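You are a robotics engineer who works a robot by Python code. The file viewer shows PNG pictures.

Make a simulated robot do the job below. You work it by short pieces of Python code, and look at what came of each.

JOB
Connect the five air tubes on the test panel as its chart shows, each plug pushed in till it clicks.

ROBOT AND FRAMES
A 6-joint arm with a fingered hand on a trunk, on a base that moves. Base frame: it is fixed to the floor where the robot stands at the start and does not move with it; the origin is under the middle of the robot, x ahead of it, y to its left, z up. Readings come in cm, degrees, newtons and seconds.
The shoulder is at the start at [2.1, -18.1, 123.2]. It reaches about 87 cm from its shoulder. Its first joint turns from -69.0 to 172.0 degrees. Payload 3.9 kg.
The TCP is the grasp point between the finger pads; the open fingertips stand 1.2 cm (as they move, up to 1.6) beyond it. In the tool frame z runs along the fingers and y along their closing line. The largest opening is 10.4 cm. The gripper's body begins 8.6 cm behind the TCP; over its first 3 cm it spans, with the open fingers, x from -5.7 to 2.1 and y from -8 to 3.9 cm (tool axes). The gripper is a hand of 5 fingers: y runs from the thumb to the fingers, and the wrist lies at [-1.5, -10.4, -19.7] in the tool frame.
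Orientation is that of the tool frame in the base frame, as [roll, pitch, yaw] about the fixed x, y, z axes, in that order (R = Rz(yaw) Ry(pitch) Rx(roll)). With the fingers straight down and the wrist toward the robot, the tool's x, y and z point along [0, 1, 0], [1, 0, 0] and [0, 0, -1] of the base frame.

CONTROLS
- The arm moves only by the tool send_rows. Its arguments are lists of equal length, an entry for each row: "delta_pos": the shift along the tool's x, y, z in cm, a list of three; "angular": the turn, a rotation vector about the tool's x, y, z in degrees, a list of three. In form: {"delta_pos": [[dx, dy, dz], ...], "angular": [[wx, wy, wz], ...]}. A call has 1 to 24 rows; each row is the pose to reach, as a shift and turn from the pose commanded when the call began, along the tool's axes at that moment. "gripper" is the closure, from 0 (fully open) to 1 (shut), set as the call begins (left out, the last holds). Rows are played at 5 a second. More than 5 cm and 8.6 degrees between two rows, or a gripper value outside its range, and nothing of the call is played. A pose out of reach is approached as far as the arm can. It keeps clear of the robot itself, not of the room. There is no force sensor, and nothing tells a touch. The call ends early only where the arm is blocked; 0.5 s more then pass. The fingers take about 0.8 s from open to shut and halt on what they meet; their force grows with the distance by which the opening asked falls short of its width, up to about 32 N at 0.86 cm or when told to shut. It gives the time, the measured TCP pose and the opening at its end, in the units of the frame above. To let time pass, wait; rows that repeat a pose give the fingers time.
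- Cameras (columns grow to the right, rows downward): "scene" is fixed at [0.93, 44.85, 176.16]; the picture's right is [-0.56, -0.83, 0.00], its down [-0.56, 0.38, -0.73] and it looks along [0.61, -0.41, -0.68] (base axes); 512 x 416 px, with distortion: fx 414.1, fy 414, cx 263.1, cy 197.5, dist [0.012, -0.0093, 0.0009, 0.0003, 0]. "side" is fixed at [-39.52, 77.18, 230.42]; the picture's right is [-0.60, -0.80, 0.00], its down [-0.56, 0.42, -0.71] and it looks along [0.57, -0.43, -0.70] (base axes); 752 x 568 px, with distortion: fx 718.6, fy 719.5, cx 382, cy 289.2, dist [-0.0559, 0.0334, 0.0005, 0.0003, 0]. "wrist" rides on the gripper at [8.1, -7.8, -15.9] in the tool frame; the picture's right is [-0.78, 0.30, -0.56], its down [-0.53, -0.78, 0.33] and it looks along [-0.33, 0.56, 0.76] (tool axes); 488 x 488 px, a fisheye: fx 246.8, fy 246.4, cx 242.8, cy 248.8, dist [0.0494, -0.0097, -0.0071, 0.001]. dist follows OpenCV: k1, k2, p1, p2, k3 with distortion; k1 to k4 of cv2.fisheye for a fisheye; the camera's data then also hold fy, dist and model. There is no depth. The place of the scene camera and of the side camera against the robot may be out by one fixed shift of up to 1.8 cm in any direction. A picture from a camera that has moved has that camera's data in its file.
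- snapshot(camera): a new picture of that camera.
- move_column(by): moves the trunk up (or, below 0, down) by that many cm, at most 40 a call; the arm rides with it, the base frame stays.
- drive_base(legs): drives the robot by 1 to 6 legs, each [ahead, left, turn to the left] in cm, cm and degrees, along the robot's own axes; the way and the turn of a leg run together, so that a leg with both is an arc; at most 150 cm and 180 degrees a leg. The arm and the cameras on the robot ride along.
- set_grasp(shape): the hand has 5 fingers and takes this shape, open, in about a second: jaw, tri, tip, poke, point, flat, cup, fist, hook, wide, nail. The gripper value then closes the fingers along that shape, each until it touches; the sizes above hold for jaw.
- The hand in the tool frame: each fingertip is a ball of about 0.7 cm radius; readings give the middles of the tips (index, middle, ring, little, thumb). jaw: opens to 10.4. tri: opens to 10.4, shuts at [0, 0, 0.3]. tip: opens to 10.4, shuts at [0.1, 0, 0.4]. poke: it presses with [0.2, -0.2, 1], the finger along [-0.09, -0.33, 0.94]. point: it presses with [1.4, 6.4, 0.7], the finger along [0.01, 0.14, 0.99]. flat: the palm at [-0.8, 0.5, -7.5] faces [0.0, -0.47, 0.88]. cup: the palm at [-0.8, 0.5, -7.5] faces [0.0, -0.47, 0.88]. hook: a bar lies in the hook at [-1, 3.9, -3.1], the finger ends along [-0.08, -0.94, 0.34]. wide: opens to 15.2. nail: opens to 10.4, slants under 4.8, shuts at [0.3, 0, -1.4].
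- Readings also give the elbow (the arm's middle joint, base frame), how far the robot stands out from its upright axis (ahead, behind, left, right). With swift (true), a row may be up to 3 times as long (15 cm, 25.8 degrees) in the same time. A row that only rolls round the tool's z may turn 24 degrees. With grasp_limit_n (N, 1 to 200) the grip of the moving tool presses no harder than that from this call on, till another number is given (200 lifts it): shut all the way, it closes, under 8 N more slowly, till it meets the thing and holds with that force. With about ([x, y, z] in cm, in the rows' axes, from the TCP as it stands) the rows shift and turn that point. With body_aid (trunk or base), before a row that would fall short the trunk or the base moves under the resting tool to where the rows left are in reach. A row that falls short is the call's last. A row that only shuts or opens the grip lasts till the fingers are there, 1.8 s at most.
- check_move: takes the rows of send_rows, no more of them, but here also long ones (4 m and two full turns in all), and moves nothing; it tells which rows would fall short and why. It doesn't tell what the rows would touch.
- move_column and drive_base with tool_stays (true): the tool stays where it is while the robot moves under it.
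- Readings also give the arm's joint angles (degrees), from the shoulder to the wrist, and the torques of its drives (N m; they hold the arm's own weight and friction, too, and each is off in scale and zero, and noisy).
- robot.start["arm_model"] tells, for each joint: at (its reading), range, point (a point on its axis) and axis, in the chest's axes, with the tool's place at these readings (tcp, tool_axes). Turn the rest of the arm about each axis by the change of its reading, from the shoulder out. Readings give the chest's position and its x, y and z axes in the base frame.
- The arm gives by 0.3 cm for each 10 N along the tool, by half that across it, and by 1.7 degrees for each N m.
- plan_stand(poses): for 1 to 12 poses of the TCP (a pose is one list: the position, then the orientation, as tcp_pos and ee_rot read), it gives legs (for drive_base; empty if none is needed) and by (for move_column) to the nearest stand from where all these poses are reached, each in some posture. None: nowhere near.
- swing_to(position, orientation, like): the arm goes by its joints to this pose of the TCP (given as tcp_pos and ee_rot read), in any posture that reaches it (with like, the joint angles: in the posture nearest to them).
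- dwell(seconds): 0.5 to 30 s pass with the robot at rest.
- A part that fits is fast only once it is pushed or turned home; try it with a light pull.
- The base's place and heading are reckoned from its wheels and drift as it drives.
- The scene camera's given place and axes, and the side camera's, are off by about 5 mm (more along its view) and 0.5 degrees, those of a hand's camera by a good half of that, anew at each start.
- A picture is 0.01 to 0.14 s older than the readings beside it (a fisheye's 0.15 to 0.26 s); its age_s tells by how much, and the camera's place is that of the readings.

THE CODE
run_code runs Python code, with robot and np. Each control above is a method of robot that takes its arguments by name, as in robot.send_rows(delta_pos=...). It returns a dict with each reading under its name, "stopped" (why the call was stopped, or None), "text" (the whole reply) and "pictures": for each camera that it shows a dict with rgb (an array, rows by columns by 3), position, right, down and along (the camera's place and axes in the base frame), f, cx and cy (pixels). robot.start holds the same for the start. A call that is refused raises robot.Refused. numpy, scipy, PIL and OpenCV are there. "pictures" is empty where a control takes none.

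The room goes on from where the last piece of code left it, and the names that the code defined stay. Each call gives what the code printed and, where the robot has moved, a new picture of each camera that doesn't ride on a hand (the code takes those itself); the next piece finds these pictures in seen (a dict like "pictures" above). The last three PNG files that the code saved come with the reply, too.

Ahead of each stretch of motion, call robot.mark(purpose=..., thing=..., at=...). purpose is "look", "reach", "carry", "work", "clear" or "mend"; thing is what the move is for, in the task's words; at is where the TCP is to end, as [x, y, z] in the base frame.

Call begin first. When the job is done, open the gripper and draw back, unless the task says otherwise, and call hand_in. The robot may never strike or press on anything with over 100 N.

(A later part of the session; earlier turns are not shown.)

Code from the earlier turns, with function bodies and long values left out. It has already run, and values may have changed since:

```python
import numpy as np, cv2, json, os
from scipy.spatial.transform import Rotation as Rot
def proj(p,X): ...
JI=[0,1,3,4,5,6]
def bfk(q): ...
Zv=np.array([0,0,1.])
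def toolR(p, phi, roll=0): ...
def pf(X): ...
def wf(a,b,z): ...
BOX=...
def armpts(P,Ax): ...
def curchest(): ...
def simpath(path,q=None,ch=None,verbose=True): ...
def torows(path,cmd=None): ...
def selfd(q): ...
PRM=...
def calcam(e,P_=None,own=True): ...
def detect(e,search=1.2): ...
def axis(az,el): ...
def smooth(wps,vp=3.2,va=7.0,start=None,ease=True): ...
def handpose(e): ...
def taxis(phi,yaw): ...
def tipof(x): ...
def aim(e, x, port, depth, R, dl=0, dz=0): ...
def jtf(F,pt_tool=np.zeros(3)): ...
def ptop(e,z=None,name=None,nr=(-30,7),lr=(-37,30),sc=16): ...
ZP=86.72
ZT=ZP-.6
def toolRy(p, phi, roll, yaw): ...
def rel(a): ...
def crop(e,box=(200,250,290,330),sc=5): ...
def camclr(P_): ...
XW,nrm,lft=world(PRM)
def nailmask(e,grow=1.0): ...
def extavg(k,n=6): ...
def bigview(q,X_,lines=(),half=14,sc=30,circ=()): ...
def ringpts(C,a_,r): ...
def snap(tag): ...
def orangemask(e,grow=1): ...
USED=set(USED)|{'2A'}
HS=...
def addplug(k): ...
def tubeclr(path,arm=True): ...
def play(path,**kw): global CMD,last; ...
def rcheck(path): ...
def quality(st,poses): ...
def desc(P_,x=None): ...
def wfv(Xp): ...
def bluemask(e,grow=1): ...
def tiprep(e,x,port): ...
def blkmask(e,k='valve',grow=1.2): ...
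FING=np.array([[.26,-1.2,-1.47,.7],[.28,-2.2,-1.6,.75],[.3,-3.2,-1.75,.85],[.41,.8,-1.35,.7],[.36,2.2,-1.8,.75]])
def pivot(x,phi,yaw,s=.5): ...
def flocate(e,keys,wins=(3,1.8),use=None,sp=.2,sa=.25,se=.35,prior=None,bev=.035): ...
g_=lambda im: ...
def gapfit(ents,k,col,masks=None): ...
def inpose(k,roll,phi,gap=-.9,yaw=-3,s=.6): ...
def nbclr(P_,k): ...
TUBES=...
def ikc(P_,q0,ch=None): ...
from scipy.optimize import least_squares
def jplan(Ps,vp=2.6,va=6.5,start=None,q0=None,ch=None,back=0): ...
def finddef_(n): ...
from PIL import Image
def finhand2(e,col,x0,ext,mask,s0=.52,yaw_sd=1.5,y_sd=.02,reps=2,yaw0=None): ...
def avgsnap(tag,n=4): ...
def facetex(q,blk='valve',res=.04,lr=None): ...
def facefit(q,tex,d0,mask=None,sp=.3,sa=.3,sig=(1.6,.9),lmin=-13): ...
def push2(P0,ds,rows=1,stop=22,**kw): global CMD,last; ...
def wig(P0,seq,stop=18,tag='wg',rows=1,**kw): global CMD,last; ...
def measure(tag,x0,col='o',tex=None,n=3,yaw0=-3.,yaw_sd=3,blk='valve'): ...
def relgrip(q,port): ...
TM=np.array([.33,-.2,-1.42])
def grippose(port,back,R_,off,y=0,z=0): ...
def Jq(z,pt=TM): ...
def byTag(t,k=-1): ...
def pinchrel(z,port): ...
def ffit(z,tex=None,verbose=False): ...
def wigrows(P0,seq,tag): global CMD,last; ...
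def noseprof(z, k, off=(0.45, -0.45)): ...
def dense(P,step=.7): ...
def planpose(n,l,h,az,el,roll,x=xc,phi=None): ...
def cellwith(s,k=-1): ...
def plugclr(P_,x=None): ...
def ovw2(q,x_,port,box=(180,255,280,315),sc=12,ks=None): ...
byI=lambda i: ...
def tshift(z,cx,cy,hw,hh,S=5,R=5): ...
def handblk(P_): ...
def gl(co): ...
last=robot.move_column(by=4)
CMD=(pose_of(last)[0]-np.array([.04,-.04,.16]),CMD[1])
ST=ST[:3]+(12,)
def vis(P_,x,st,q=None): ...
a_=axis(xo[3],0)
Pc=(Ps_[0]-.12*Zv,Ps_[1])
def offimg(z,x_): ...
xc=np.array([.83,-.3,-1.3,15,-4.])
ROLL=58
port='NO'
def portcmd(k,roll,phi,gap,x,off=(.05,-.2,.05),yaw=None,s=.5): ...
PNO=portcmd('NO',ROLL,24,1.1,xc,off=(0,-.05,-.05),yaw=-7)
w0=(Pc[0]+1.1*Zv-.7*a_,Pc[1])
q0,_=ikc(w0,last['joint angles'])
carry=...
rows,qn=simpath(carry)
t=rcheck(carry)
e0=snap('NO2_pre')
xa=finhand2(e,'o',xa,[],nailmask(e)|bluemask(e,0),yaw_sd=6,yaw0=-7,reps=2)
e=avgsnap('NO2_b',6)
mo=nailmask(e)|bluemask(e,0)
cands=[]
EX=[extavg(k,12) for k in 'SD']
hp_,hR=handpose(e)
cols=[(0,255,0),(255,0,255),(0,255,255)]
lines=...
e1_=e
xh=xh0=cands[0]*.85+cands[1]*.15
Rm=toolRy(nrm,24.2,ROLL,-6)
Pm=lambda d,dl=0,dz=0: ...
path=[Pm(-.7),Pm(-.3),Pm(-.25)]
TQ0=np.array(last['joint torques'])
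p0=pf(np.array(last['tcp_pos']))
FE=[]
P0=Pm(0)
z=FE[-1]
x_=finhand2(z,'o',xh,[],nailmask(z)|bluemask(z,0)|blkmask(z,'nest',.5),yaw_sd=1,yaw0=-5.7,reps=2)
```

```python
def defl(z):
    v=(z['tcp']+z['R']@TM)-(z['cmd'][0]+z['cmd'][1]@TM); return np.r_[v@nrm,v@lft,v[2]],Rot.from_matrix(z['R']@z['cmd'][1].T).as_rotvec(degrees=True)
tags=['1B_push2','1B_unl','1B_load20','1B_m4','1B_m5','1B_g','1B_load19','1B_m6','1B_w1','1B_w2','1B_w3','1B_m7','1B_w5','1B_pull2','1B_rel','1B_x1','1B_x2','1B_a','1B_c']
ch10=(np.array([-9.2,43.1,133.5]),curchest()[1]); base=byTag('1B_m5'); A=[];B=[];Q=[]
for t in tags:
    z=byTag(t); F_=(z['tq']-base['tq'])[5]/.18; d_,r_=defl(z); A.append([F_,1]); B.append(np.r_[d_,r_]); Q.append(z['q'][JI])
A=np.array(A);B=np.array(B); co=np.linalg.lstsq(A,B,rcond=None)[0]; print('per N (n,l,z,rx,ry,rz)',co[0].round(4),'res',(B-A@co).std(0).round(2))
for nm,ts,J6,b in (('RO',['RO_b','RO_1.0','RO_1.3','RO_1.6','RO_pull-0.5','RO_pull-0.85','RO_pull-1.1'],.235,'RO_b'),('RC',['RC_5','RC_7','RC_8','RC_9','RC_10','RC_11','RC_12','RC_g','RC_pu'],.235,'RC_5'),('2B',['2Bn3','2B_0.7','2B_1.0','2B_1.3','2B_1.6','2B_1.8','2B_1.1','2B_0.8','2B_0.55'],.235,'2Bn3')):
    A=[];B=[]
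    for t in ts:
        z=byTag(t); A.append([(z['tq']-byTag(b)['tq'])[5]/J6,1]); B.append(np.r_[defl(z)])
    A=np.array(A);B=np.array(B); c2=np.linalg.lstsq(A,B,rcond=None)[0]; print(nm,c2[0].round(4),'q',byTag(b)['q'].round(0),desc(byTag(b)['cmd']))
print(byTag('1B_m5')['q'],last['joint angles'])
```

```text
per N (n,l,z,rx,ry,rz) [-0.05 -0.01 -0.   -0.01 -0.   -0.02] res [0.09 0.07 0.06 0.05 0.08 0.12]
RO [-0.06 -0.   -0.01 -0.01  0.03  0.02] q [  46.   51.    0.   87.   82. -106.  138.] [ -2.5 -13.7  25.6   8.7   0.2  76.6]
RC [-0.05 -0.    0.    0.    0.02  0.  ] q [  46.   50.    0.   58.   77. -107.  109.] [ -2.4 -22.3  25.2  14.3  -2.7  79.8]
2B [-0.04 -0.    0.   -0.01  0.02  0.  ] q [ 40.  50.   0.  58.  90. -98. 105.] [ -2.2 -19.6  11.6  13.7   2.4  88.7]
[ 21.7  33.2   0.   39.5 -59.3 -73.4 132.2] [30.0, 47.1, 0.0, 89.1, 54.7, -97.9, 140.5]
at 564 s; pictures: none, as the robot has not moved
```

```python
def circ(d0,d1,r,n=7,cl=0,cz=0,a0=0,hold=2):
    th=np.radians(a0+np.arange(n)*360/(n-1)); rr=np.r_[.75,np.ones(n-2),.75]*r
    return [(d0+(d1-d0)*i/(n-1),cl+rr[i]*np.cos(t),cz+rr[i]*np.sin(t)) for i,t in enumerate(th)]+[(d1,cl,cz)]*hold
def wigrows(P0,seq,tag,**kw):
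    global last,CMD
    path=[(P0[0]+d*nrm+dl*lft+dz*Zv,P0[1]) for d,dl,dz in seq]; assert min(camclr(p_)[1] for p_ in path)>-.45
    last=robot.send_rows(**torows(path),**kw); CMD=(path[-1][0].copy(),path[-1][1].copy()); z=snap(tag); z['rings']={}; FE.append(z)
    J=jtf(-nrm); dt=(z['tq']-TQ0)[JI]; k=np.argmax(np.abs(J[3:]))+3; F_=-dt[k]/J[k]
    print(tag,'cmd',np.round(seq[-1],2),'tcp moved',(pf(z['tcp'])-p0).round(2),'F %.1f'%F_,dt.round(2),z['tips'][0],z['tips'][4],last['stopped']); return F_
def look_(z,x0,col,keys,prior,yaw0=-5.7,yaw_sd=1):
    flocate(z,keys,prior=prior,sp=.3); m_=nailmask(z)|blkmask(z,keys[0],.5)
    if col!='b': m_=m_|bluemask(z,0)
    if col!='o': m_=m_|orangemask(z,0)
    x_=finhand2(z,col,x0,[],m_,yaw_sd=yaw_sd,yaw0=yaw0,reps=2); tiprep(z,x_,port); return x_
F=wigrows(P0,circ(.42,.75,.17,a0=300),'NO2_t2',gripper=1.0,grasp_limit_n=20)
z=FE[-1]; x_=look_(z,x_,'o',['nest','valve','rail'],PRM[f"p{FE[-2]['i']}"])
Image.fromarray(ovw2(z,x_,port)).save('z1.png')
```

```text
NO2_t2 cmd [0.75 0.   0.  ] tcp moved [0.83 0.   0.19] F 5.5 [ 1.25  0.01 -0.97 -0.73  0.96  0.18] [ 0.31  0.89 -1.19] [ 0.21 -1.34 -1.54] None
flocate n 77 corr [-0.14 -0.03 -0.21 -0.33  0.28  0.26] hand-cmd [-0.54 -0.15 -0.01] sd [0.04 0.04 0.03]
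NO2_t2 C [ 0.71 -0.36 -1.13] phi 18.9 yaw -6.2 (prior -5.7) s 0.51 off 0.08 rms 1.32 tip [ 2.69 -0.59 -0.45]
tip-port [ 0.27 -0.27  0.31] dir left -4.0 up 3.0 deg
at 566 s; pictures: scene, side, z1.png
```

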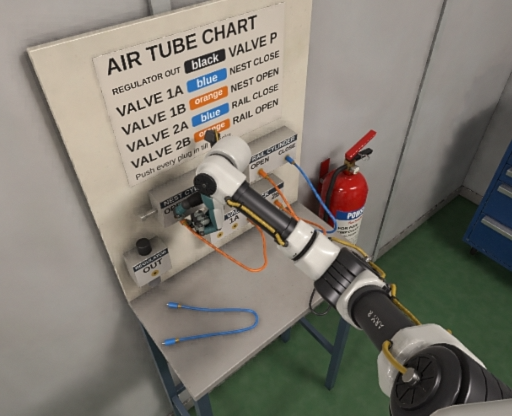

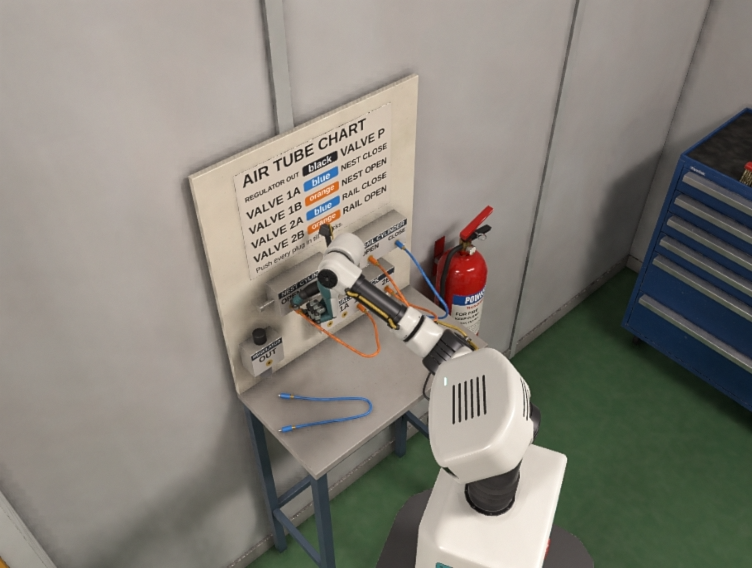

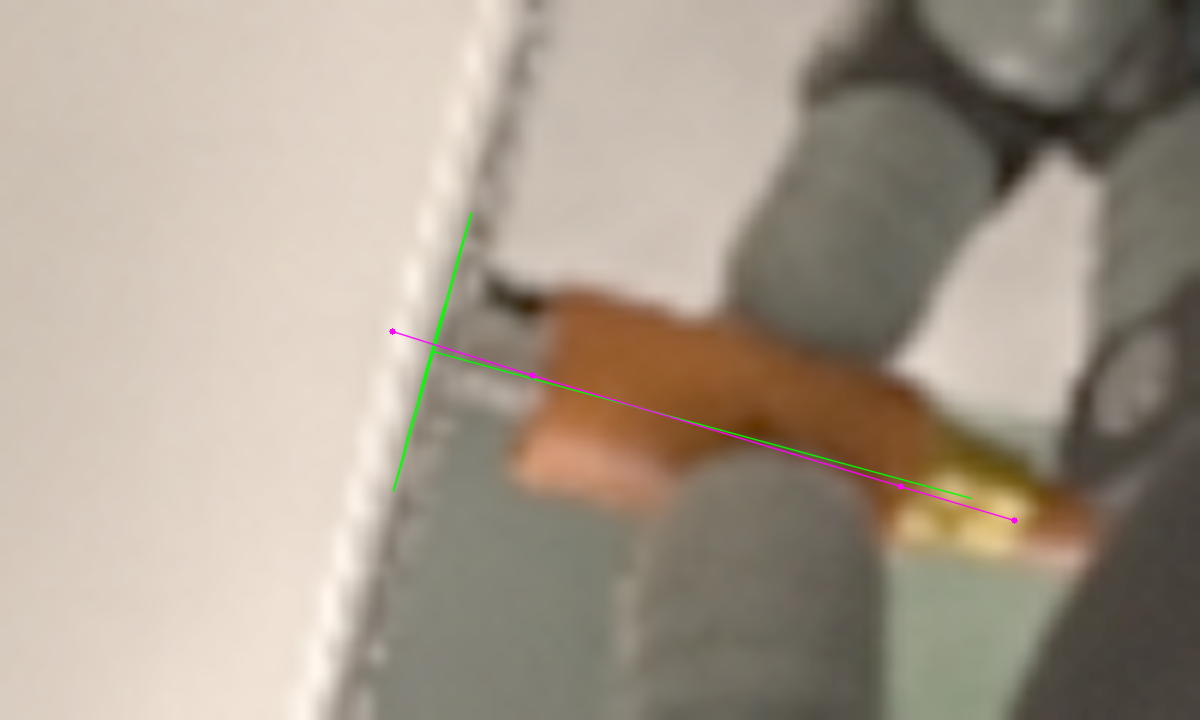

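```python
EX=[extavg(k,12) for k in 'SD']
def axlines(port,depth,zt):
    b=.9-depth; prof=[(b,.63),(b+2.4,.63),(b+2.4,.42),(b+3.17,.31),(b+3.17,.26),(b+5.5,.26)]; L=[]
    for s in (1,-1): L.append((np.array([XW[port]-d*nrm+s*r*zt for d,r in prof]),(0,255,0)))
    return L+[(ringpts(XW[port],nrm,.9),(255,255,255))]
def extview(port,depth,name='z1.png'):
    ims=[]
    for k in 'SD':
        D=extavg(k,12); v=calcam(D)['position']-XW[port]; zt=np.cross(nrm,v); zt/=np.linalg.norm(zt)
        ims.append(g_(bigview(D,XW[port]-3*nrm,axlines(port,depth,zt),half=17,sc=28)))
    Image.fromarray(np.hstack(ims)).save(name)
extview(port,.27)
```

```text
at 566 s; pictures: z1.png
```

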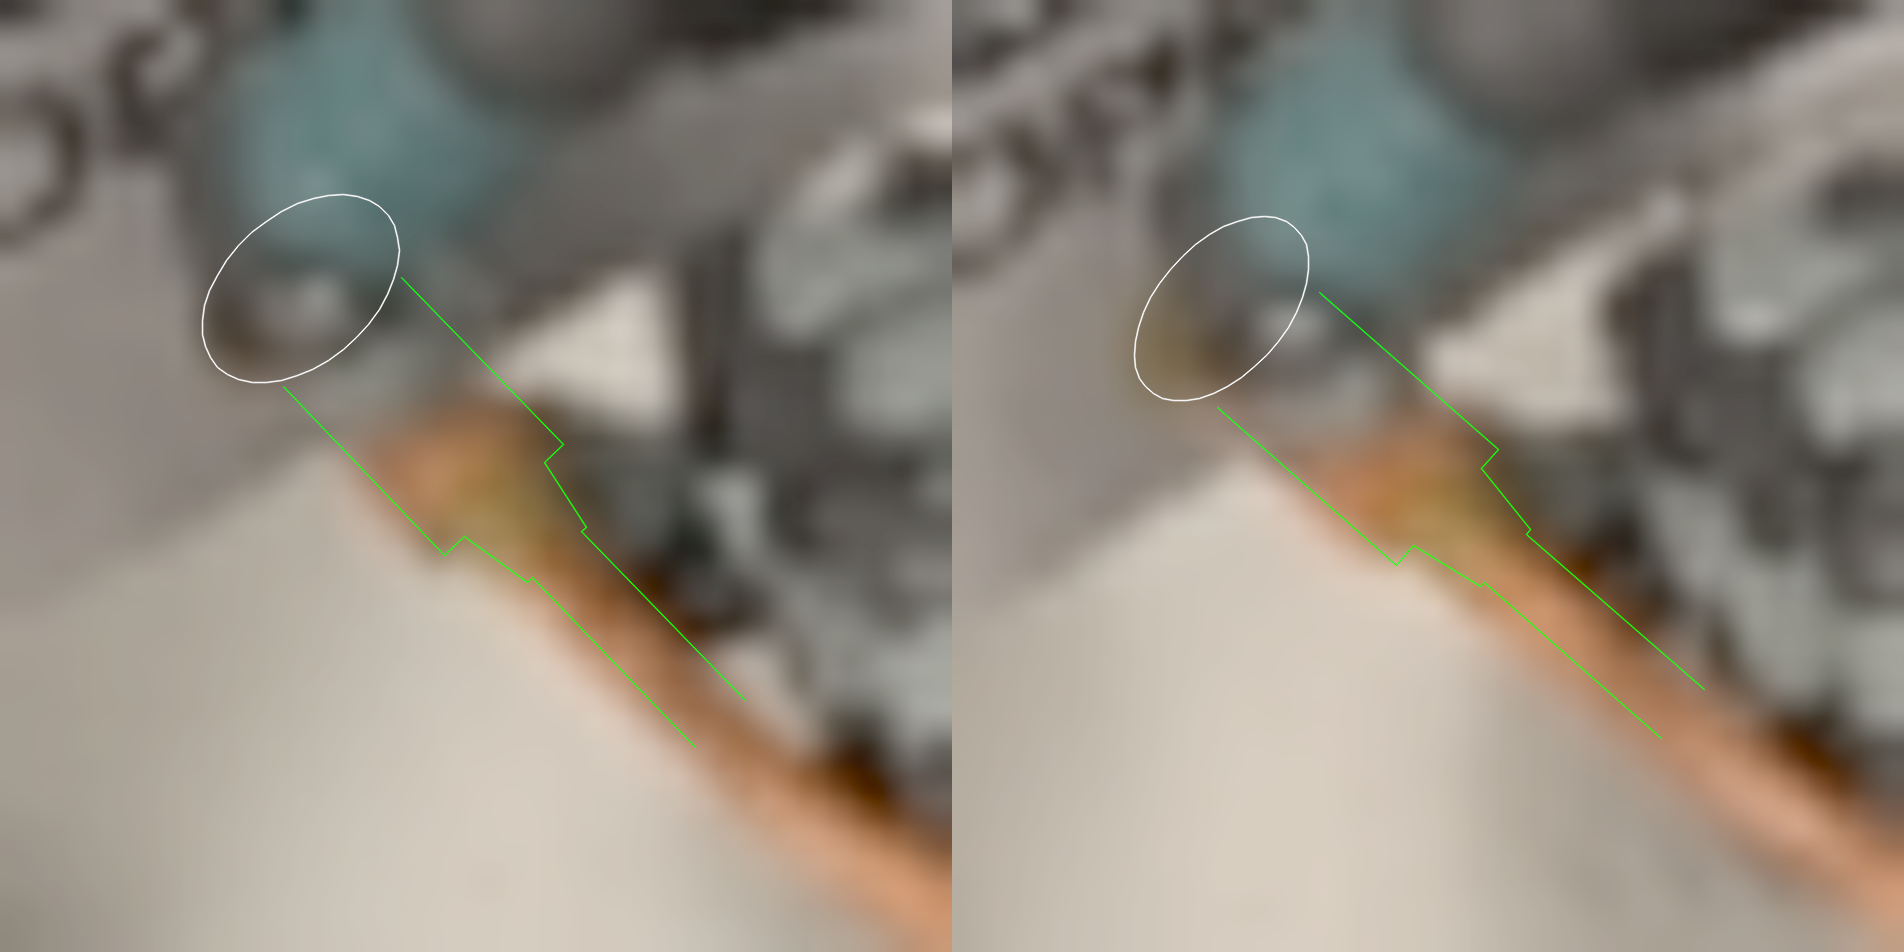

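```python
F=wigrows(P0,circ(.95,1.55,.15,cl=-.06,hold=1),'NO2_t3',gripper=1.0,grasp_limit_n=200)
if F<14: F=wigrows(P0,circ(1.65,2.1,.15,cl=-.05,hold=2),'NO2_t4')
dl_=(CMD[0]-P0[0])@nrm
wigrows(P0,[(dl_-max(0,F-2)*.055,-.06,0)]*4,'NO2_t5')
z=FE[-1]; x_=look_(z,x_,'o',['nest','valve','rail'],PRM[f"p{byTag('NO2_t2')['i']}"])
Image.fromarray(ovw2(z,x_,port)).save('z2.png'); extview(port,.9)
```

```text
NO2_t3 cmd [ 1.55 -0.06  0.  ] tcp moved [ 1.35 -0.13  0.19] F 9.4 [ 1.    1.11 -0.96 -0.95  1.67  0.37] [ 0.3   0.83 -1.21] [ 0.29 -1.32 -1.48] None
NO2_t4 cmd [ 2.1  -0.05  0.  ] tcp moved [ 1.67 -0.21  0.25] F 17.8 [ 4.03  0.31 -1.17 -1.25  3.21  0.4 ] [ 0.3   0.88 -1.2 ] [ 0.02 -1.14 -1.49] None
NO2_t5 cmd [ 1.23 -0.06  0.  ] tcp moved [ 1.45 -0.17  0.11] F 0.2 [ 0.07 -1.96 -0.44  0.11  0.03 -0.01] [ 0.29  0.85 -1.23] [ 0.12 -1.18 -1.58] None
flocate n 32 corr [-0.07  0.07  0.16 -0.16 -0.13 -0.06] hand-cmd [-0.14 -0.12  0.29] sd [0.04 0.04 0.15]
NO2_t5 C [ 0.42 -0.26 -0.99] phi 21.2 yaw -5.4 (prior -5.7) s 0.36 off 0.31 rms 1.37 tip [ 2.37 -0.46 -0.23]
tip-port [ 0.92 -0.1   0.36] dir left -2.8 up 1.5 deg
at 571 s; pictures: scene, side, z2.png, z1.png
```

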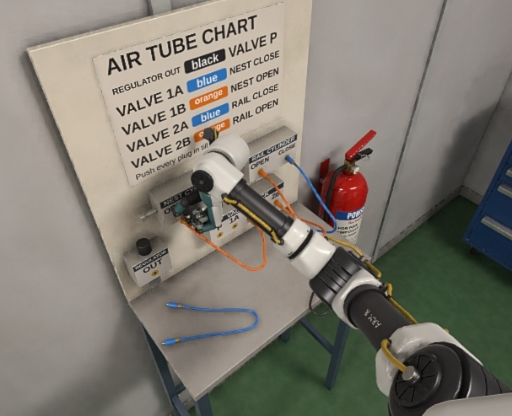

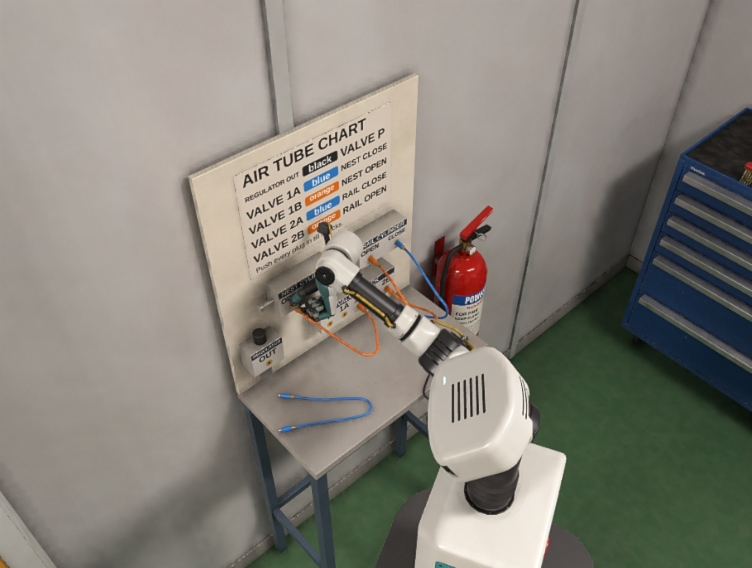

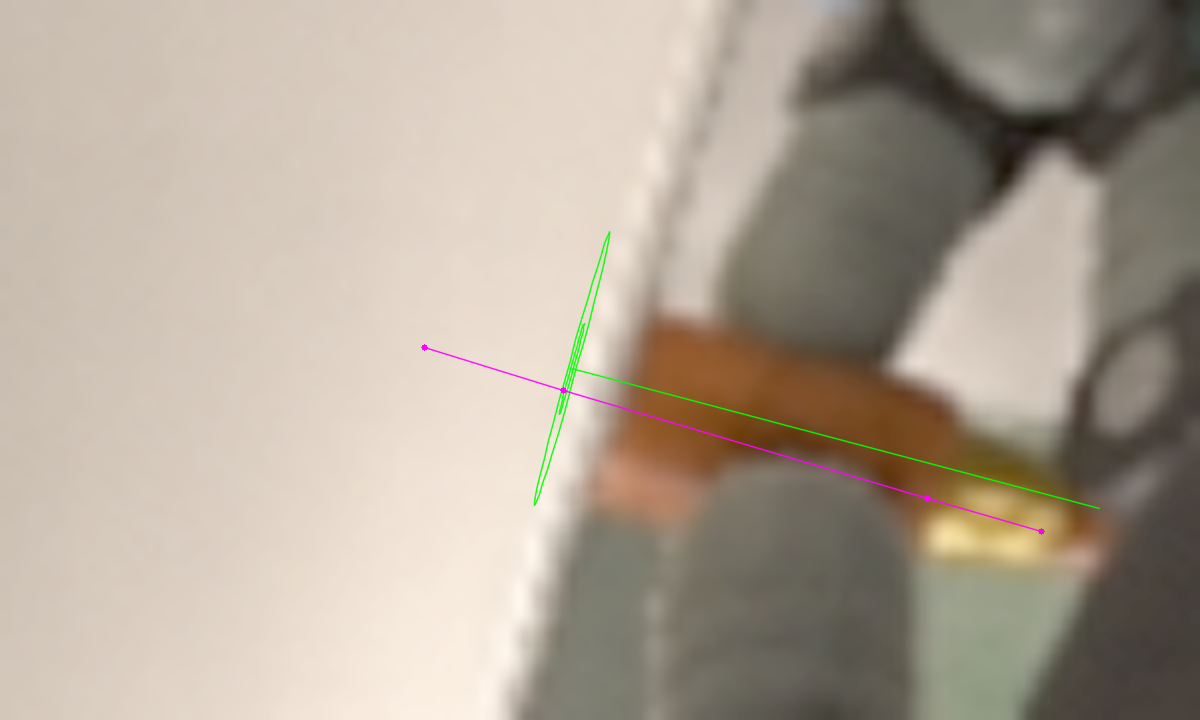

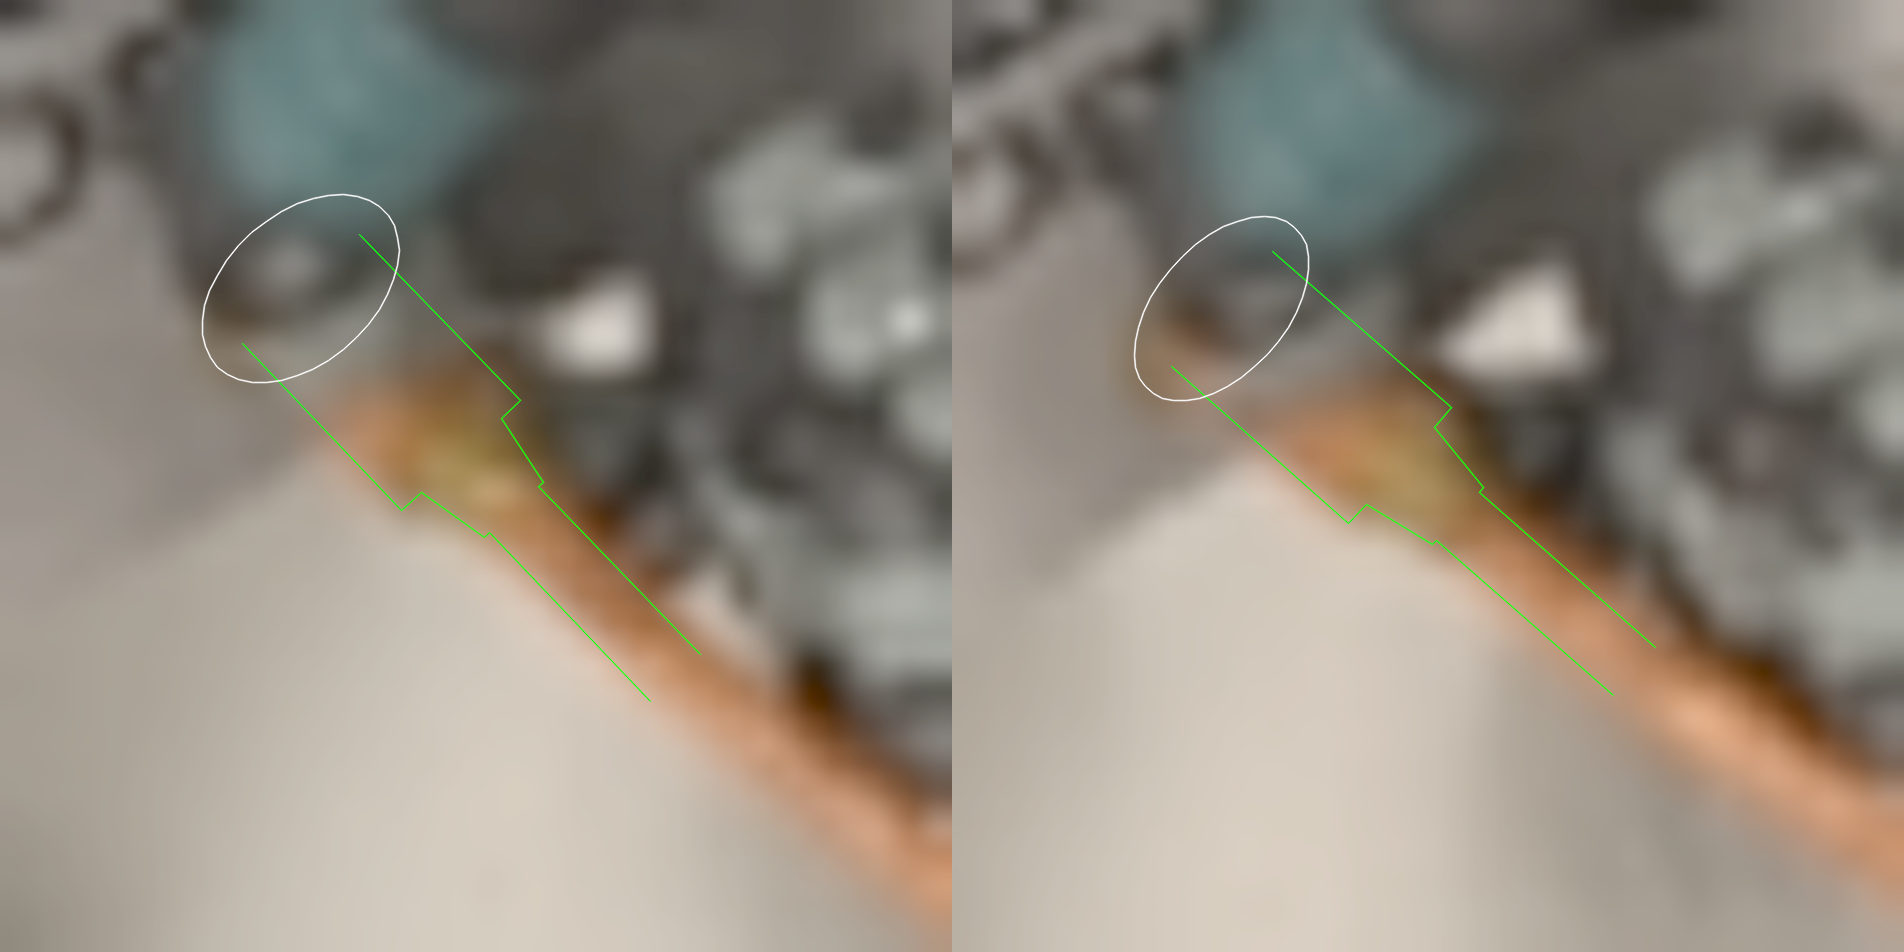

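```python
F=wigrows(P0,[(.95,-.06,0),(.78,-.06,0),(.78,-.06,0),(.78,-.06,0)],'NO2_pull')
if F<-4.5:
    PIN=(P0[0]+1.15*nrm-.06*lft,P0[1]); P_=PIN; w1=(P_[0]-2.2*P_[1][:,2]-1.2*nrm,P_[1])
    robot.mark(purpose='clear',thing='orange plug in port NEST OPEN',at=[float(v) for v in w1[0]])
    play([P_]); play([P_],gripper=.76,grasp_limit_n=200); play(smooth([w1],1.3,7,ease=False)+[w1]*3); USED.add('NO'); addplug('NO')
    e=avgsnap('NO_after',4); detect(e); flocate(e,['nest','valve','rail'],prior=[-.1,0,-.1,0,0,0],sp=.3,wins=(4,2.5,1.8))
    print({k:noseprof(e,k) for k in ('NO','1B','2A')}); ims=gapfit([e],'NO','o',{e['tag']:nailmask(e)})
    Image.fromarray(np.hstack([g_(crop(e,(185,262,260,322),12)),cv2.resize(ims[0],(720,720))])).save('z1.png'); Image.fromarray(e['rgb']).resize((976,976),Image.LANCZOS).save('w.png')
```

```text
NO2_pull cmd [ 0.78 -0.06  0.  ] tcp moved [ 1.35 -0.02 -0.01] F -9.0 [-3.69 -1.53 -0.51  0.9  -1.58 -0.19] [ 0.34  0.8  -1.14] [ 0.2 -1.3 -1.5] None
t 572.0 stop None tcp [ 63.62  26.43 110.67] err(n,l,z) [-0.13 -0.    0.05] rot err [ 0.04 -0.21  0.02] gap 0.13 tips [0.34, 0.8, -1.14] [0.2, -1.3, -1.5]
   q [32.3, 45.8, 0.0, 86.4, 53.0, -98.3, 138.5] tq [11.52, 9.58, 0.8, 4.63, -0.45, -0.17, 0.09]
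t 573.3 stop None tcp [ 63.68  26.36 110.59] err(n,l,z) [-0.07 -0.08 -0.03] rot err [0.04 0.11 0.01] gap 2.65 tips [0.22, 2.01, -1.32] [0.22, -2.12, -1.48]
   q [32.5, 45.6, 0.0, 86.0, 52.8, -98.5, 138.4] tq [13.32, 11.29, 0.73, 5.37, -0.59, 0.22, 0.14]
t 574.6 stop None tcp [ 61.78  24.59 111.72] err(n,l,z) [-0.05  0.01 -0.05] rot err [-0.11 -0.05 -0.3 ] gap 2.48 tips [0.22, 2.01, -1.32] [0.24, -1.99, -1.6]
   q [26.3, 53.3, 0.0, 92.6, 61.1, -96.0, 143.0] tq [11.85, 11.83, 0.47, 4.18, -0.71, 0.28, 0.06]
flocate n 97 corr [ 0.01 -0.16  0.03 -0.1   0.04  0.32] hand-cmd [-0.13 -0.19 -0.04] sd [0.04 0.03 0.03]
{'NO': [0.02, 0.02, 0.0], '1B': [0.04, 0.04, -0.02], '2A': [0.08, 0.08, 0.08]}
NO gap 0.07 l -0.03 z -0.02 az 2.2 el 1.6 rms 1.23
at 575 s; pictures: scene, side, z1.png, w.png
```

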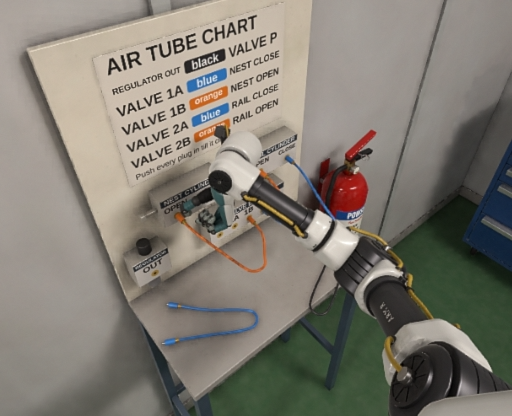

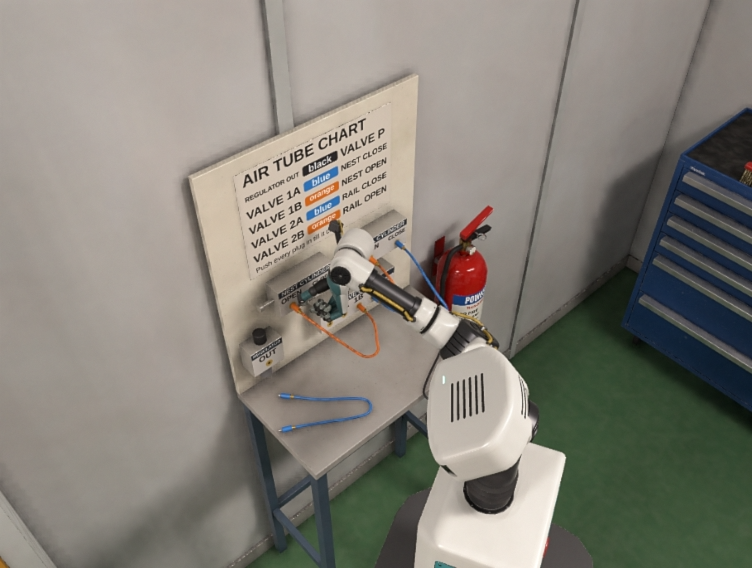

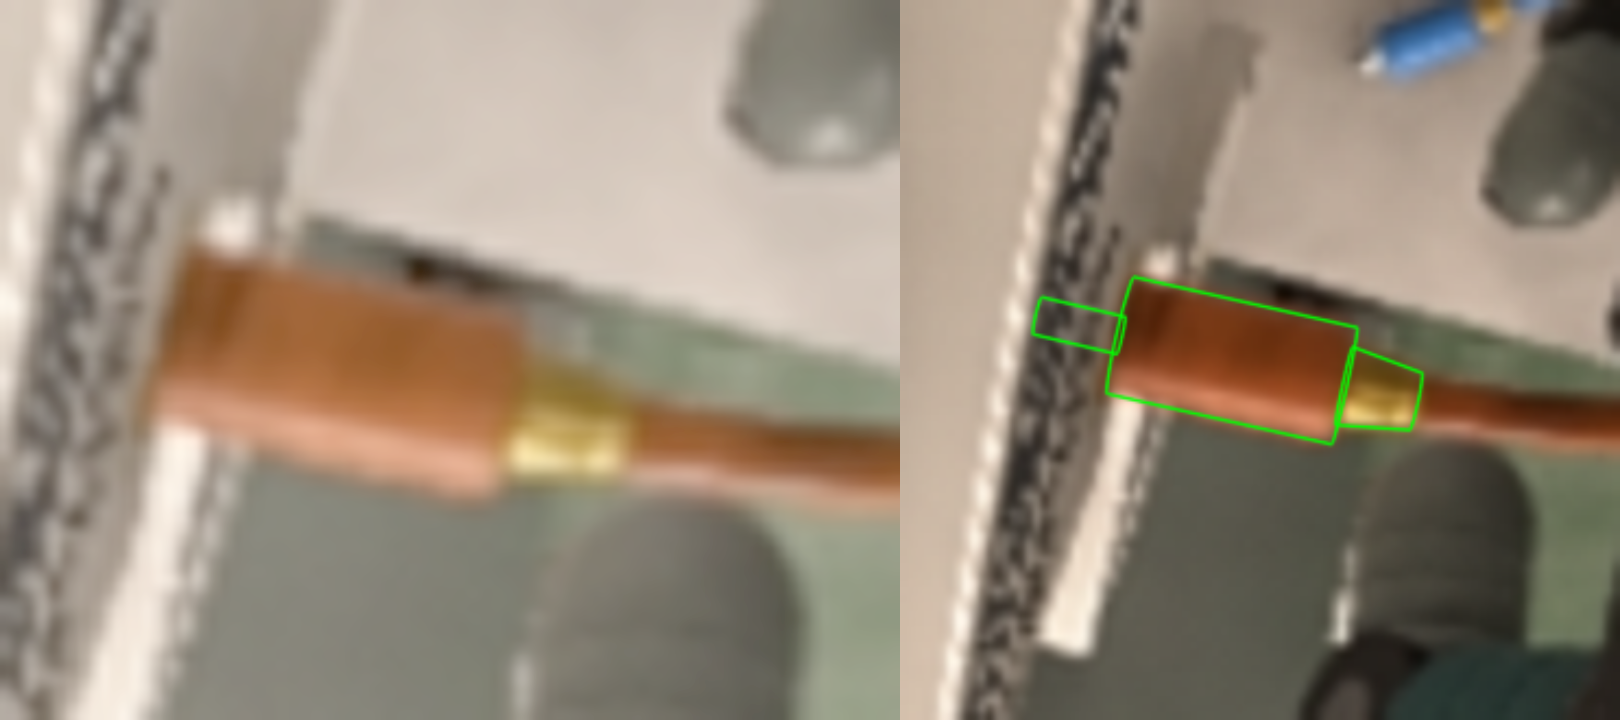

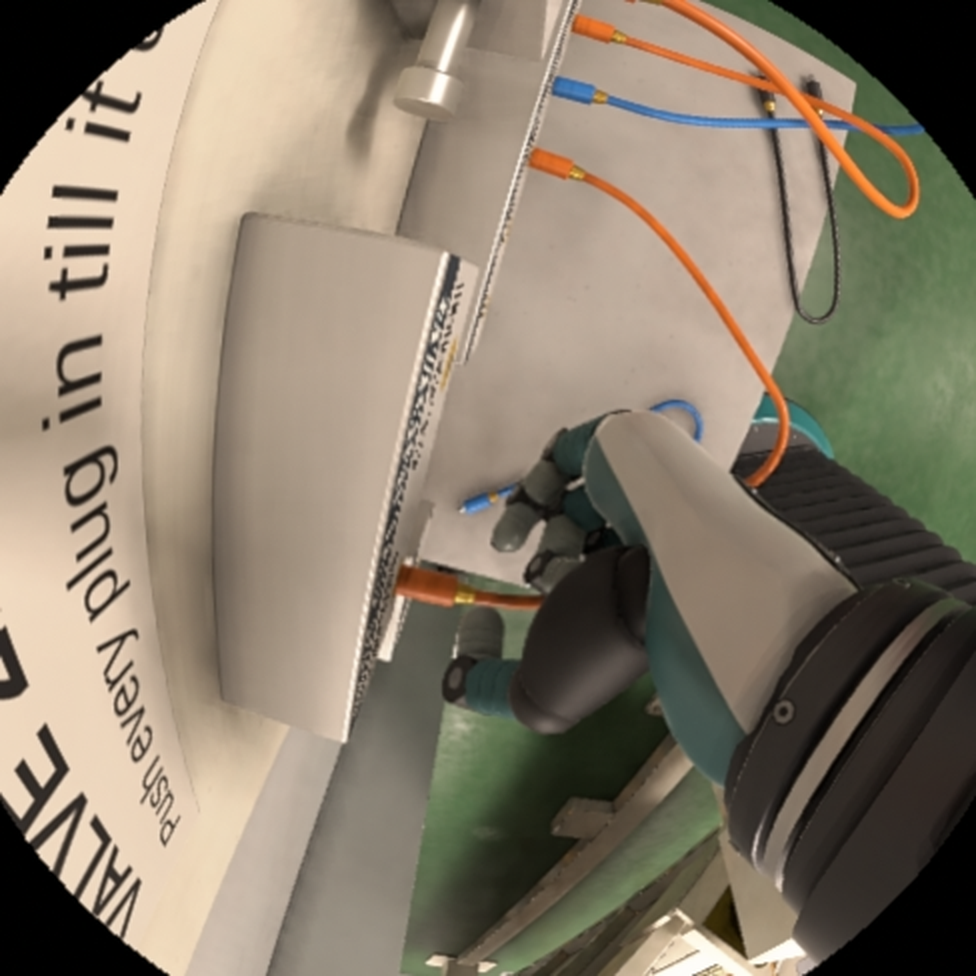

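```python
from scipy.interpolate import CubicSpline
from scipy.spatial import cKDTree
def fitloop(k0,k1,init,obs,L=None):
    A,B=pf(XW[k0]),pf(XW[k1]); init=np.array(init,float)+[0,0,ZT]
    def curve(v,n=160):
        P=np.vstack([A+[-3.2,0,0],v.reshape(-1,3),B+[-3.2,0,0]]); s=np.r_[0,np.cumsum(np.linalg.norm(np.diff(P,axis=0),axis=1))]
        return CubicSpline(s,P,bc_type=((1,np.array([-1.,0,0])),(1,np.array([1.,0,0]))))(np.linspace(0,s[-1],n))
    def rs(v):
        C=curve(v); W=wfv(C); r=[]
        for z,uv in obs:
            u=proj(calcam(z),W); d=np.array(uv,float)[:,None]-u[None,:-1]; t=u[1:]-u[:-1]; f=np.clip((d*t).sum(2)/(t*t).sum(1),0,1); r.append(np.linalg.norm(d-f[...,None]*t,axis=2).min(1))
        return np.concatenate(r+[(v-init.ravel())/6,np.diff(C[::8],2,axis=0).ravel()*.6])
    f=least_squares(rs,init.ravel(),loss='soft_l1'); C=curve(f.x,60); print('len %.1f'%np.linalg.norm(np.diff(C,axis=0),axis=1).sum(),'res',np.abs(f.fun[:sum(len(o[1]) for o in obs)]).max().round(1)); print((C[::5]-[0,0,ZT]).round(1).tolist()); return C
EX=[extavg(k,4) for k in 'SD']
wp=np.array([(580,175),(620,193),(660,228),(700,278),(740,338),(775,395),(787,430),(780,462),(750,485),(540,602)])/2-.25
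TUBES['o2']=fitloop('1B','NO',[(-8,-9,11),(-14,-6,11),(-19,-2,12),(-20,1.5,15),(-15,5,20),(-8,9,24)],[(e,wp),(EX[0],[(190,229),(215,249),(240,266),(252,271),(262,269),(266,258),(264,240),(258,228)]),(EX[1],[(305,317),(330,335),(355,353),(368,357),(377,352),(378,338),(372,322)])])
ims=[]
for z in EX:
    im=cv2.resize(z['rgb'],None,fx=4,fy=4,interpolation=cv2.INTER_CUBIC); u=proj(calcam(z),wfv(TUBES['o2'])); c=u.mean(0)
    for k in TUBES: cv2.polylines(im,[((proj(calcam(z),wfv(TUBES[k]))+.5)*4).astype(np.int32)],False,(0,255,0),1,cv2.LINE_AA)
    x0,y0=int(c[0]*4-380),int(c[1]*4-380); ims.append(im[y0:y0+800,x0:x0+900])
Image.fromarray(np.hstack(ims)).save('z1.png'); ptop(EX[0],sc=14,name='b.png');
```

```text
len 42.2 res 2.6
[[-3.1, -9.7, 11.3], [-6.5, -8.8, 11.4], [-9.7, -7.1, 11.8], [-12.6, -5.1, 12.6], [-15.1, -3.0, 14.0], [-17.2, -0.9, 15.9], [-18.8, 1.9, 16.6], [-16.6, 4.5, 17.5], [-13.7, 6.4, 19.1], [-11.5, 7.9, 21.4], [-9.1, 9.1, 23.5], [-5.9, 10.0, 24.9]]
at 575 s; pictures: z1.png, b.png
```

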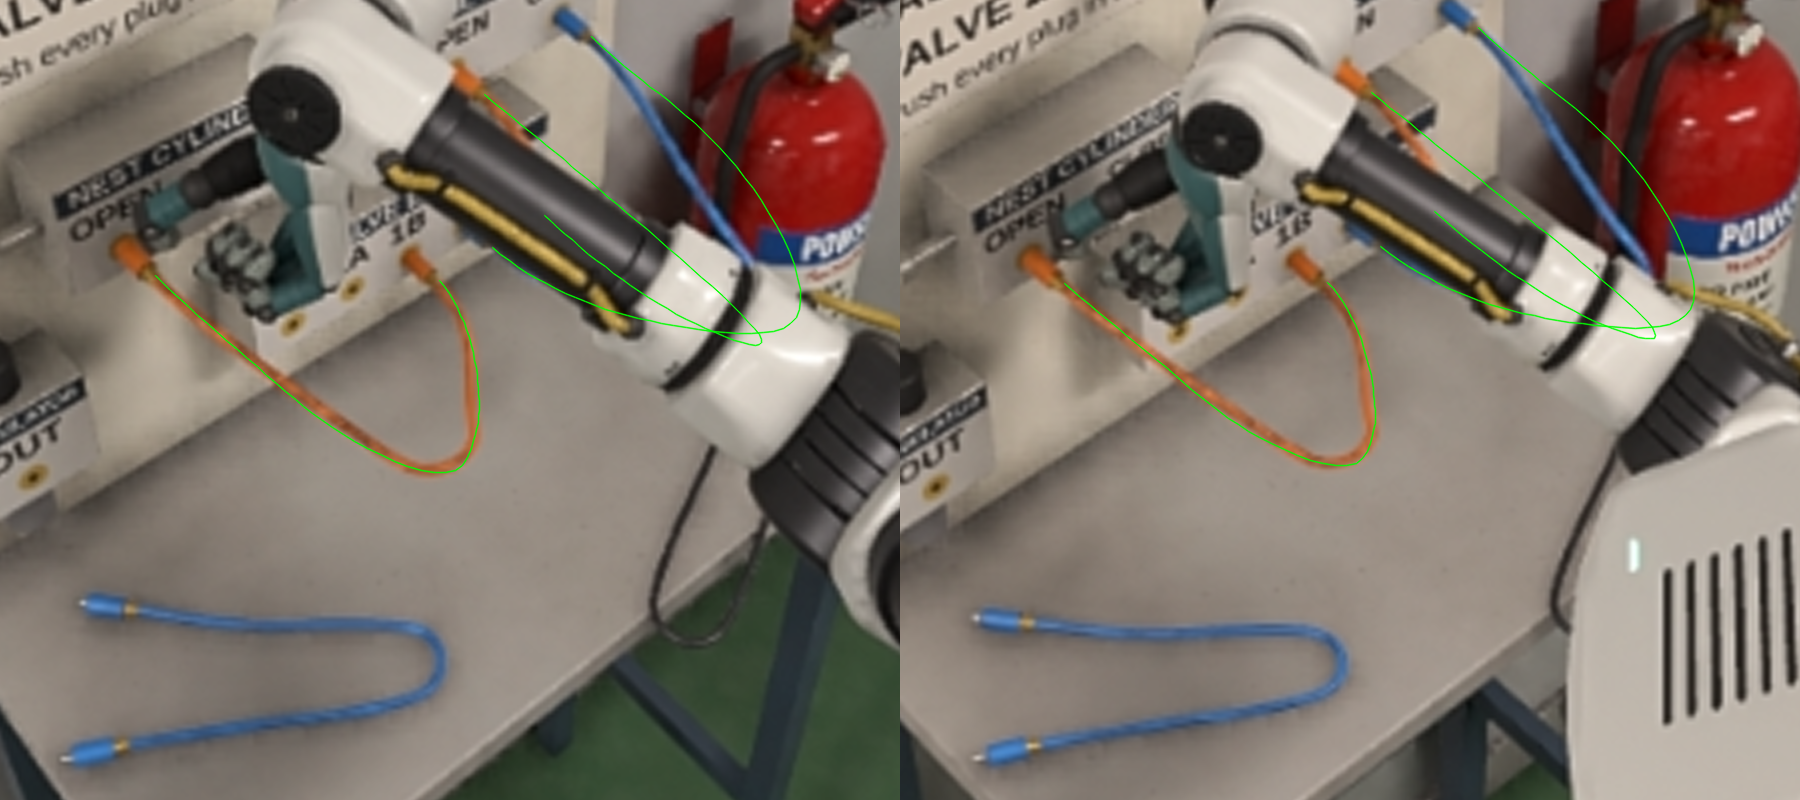

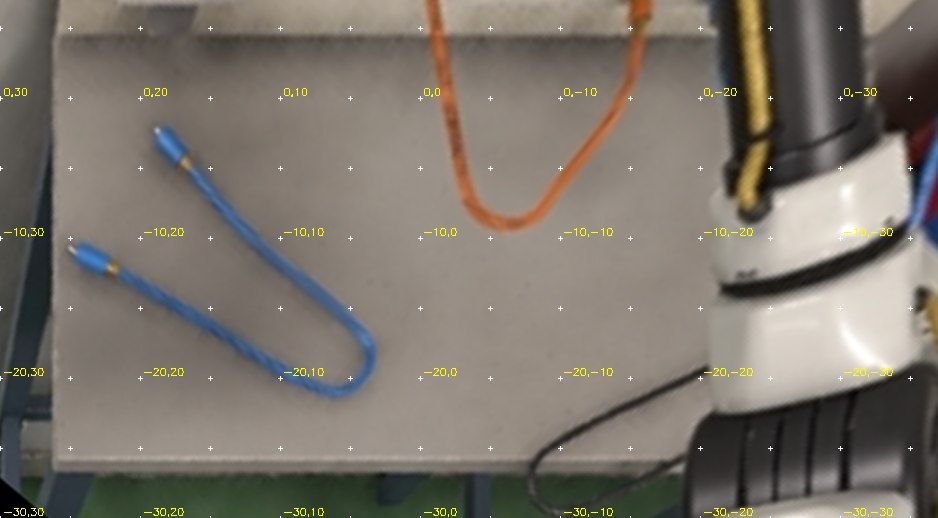

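```python
print(desc(CMD,xc),pf(CMD[0]+CMD[1]@TM)-[0,0,ZT])
def tc1(P_,q=None):
    H=np.vstack([HS,FING]); X=P_[0]+H[:,:3]@P_[1].T; r=H[:,3]; nh=len(H)
    if q is not None:
        c,Rc=curchest(); p,R,P,Ax=bfk(np.array(q)[None]); ap,ar=armpts(P,Ax); X=np.vstack([X,ap[0]@Rc.T+c]); r=np.r_[r,np.ravel(ar)]
    Xp=pf(X); best=(99,)
    for k,T in TUBES.items():
        D=np.linalg.norm(Xp[:,None]-T[None],axis=2)-r[:,None]-.26; j=np.unravel_index(D.argmin(),D.shape)
        if D[j]<best[0]: best=(round(float(D[j]),1),k,int(j[0]) if j[0]<nh else 'arm%d'%(j[0]-nh))
    return best
def pathrep(path,q=None,x=None,show=True):
    rows,qn=simpath(path,q=q); qs=rows[:,:6]@np.eye(7)[JI]
    if show:
        for p,qq_,r in zip(path,qs,rows): print((pf(p[0]+p[1]@TM)-[0,0,ZT]).round(1),desc(p,xc)[3:],'smin %.1f'%r[9],tc1(p,qq_),handblk(p),'cam %.1f'%camclr(p)[1],'self %.0f'%selfd(qq_)[0])
    return rows,qn
for roll in (-30,-38,-45,-52):
    for ph in (22,26):
        out=[]
        for gap in (3,1,-1):
            P_=inpose('1A',roll,ph,gap=gap); sc,qq=quality(ST,[P_]); out.append((round(float(sc[0])),tc1(P_,qq[0]),float(camclr(P_)[1])))
        print(roll,ph,out,np.round(nbclr(P_,'1B'),1))
def nz(n,l,h,a,phi,roll):
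    R_=toolR(axis(rel(a),0),phi,roll); return wf(n,l,ZT+h)-R_@TM,R_
xb_=np.r_[wf(-3.2,18.0,ZP),rel(38),0]; ab=axis(xb_[3],0)
Pk=nz(-3.2-.5*np.cos(.66),18-.5*np.sin(.66),.65,35,18,-1.5); Ppre=(Pk[0]+2.1*Zv-2.0*ab,Pk[1]); print(handblk(Pk),camclr(Pk))
path=jplan([nz(-4.5,8.5,30,0,27,48),nz(-7,16,29.5,6,27,28),nz(-9,20.5,19,18,24,10),nz(-7.5,18,7,31,19,0),Ppre],3.4,7.5)+[Ppre]*3
pathrep(path);
```

```text
[-2.8  8.3 26.7 -8.8  3.3 57.5] [-3.35  8.39 26.6 ]
-30 22 [(24, (-2.0, 'o2', 2), 0.86), (16, (-0.7, 'o2', 2), -0.02), (9, (-0.5, 'o2', 'arm10'), -0.58)] [1.7 2.3]
-30 26 [(29, (-2.1, 'o2', 2), 1.23), (21, (-0.9, 'o2', 2), 0.67), (14, (-0.4, 'o2', 'arm10'), -0.31)] [1.7 2.2]
-38 22 [(27, (-0.2, 'o2', 2), 2.91), (22, (0.8, 'o2', 2), 2.12), (16, (2.1, 'o2', 'arm10'), 1.57)] [2.2 2.8]
-38 26 [(26, (-0.3, 'o2', 2), 3.76), (24, (0.6, 'o2', 2), 2.45), (19, (1.8, 'o2', 2), 1.87)] [2.2 2.7]
-45 22 [(19, (0.7, 'o2', 18), 2.32), (18, (1.8, 'o2', 19), 0.87), (8, (2.6, 'o2', 19), 0.71)] [2.5 3.1]
-45 26 [(17, (0.4, 'o2', 18), 3.42), (18, (1.4, 'o2', 19), 1.6), (13, (2.2, 'o2', 19), 0.57)] [2.5 3.1]
-52 22 [(11, (0.8, 'o2', 18), 1.79), (11, (2.0, 'o2', 19), 0.33), (-50, (2.9, 'o2', 19), 0.18)] [2.8 3.4]
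-52 26 [(9, (0.5, 'o2', 18), 3.04), (10, (1.6, 'o2', 19), 1.05), (-50, (2.5, 'o2', 19), 0.06)] [2.8 3.4]
(2.8, 'reg') ('reg', np.float64(5.29))
Traceback (most recent call last):
  File "code410", line 26, in <module>
    path=jplan([nz(-4.5,8.5,30,0,27,48),nz(-7,16,29.5,6,27,28),nz(-9,20.5,19,18,24,10),nz(-7.5,18,7,31,19,0),Ppre],3.4,7.5)+[Ppre]*3
         ~~~~~^^^^^^^^^^^^^^^^^^^^^^^^^^^^^^^^^^^^^^^^^^^^^^^^^^^^^^^^^^^^^^^^^^^^^^^^^^^^^^^^^^^^^^^^^^^^^^^^^^^^^^^^^^^^^
  File "code312", line 28, in jplan
    for P_ in Ps: q_,er=ikc(P_,q_,ch); assert er<.1,('ik',er); qs.append(q_)
                                              ^^^^^
AssertionError: ('ik', np.float64(2.0389685256443277))
at 575 s; pictures: none, as the robot has not moved
```

```python
HALL=np.vstack([HS,FING]); print(finddef_('armpts')); print(finddef_('handpts')); print(finddef_('smin')); print(finddef_('jwps')); print(finddef_('boxd')); print(finddef_('bfk')); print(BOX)
```

```text
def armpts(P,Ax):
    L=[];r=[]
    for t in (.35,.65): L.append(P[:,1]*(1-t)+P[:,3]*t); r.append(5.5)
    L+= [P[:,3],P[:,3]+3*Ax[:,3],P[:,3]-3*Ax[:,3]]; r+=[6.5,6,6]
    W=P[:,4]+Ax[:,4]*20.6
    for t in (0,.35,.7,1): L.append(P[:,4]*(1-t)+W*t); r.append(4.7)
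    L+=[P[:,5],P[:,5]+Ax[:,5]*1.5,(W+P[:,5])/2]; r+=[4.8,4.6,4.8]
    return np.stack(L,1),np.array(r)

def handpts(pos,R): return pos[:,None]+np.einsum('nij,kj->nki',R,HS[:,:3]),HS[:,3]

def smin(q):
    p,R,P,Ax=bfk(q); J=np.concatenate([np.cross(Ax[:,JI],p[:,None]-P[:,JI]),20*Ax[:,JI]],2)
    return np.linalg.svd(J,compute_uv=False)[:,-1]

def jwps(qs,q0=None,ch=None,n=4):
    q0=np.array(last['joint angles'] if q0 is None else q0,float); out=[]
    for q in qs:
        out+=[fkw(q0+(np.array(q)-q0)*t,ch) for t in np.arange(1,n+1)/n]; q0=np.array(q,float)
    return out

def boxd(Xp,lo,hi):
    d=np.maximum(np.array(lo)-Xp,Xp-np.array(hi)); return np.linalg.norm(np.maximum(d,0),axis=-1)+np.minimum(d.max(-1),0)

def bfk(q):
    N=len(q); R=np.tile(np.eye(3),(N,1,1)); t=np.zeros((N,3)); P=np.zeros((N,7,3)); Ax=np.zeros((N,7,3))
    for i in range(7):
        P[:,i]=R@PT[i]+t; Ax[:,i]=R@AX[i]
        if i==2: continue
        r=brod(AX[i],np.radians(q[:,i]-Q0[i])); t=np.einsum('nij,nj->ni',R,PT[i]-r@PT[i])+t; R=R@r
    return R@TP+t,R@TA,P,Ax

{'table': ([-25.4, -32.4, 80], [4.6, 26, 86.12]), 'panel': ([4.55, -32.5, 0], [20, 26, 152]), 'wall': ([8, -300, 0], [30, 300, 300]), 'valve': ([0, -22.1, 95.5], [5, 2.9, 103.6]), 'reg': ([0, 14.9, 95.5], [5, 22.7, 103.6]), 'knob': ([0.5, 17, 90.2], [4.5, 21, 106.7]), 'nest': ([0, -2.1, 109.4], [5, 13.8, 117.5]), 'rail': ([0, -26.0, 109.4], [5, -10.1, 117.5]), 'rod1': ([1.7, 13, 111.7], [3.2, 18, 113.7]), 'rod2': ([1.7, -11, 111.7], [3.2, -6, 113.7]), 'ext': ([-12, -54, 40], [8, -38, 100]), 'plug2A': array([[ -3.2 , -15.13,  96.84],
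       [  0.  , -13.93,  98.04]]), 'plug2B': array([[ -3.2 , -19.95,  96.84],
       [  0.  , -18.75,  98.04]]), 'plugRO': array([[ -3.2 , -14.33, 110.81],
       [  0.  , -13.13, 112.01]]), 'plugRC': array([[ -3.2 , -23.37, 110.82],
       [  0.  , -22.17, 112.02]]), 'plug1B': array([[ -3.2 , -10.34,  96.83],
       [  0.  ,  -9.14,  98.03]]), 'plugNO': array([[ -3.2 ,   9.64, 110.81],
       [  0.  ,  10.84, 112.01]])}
at 575 s; pictures: none, as the robot has not moved
```

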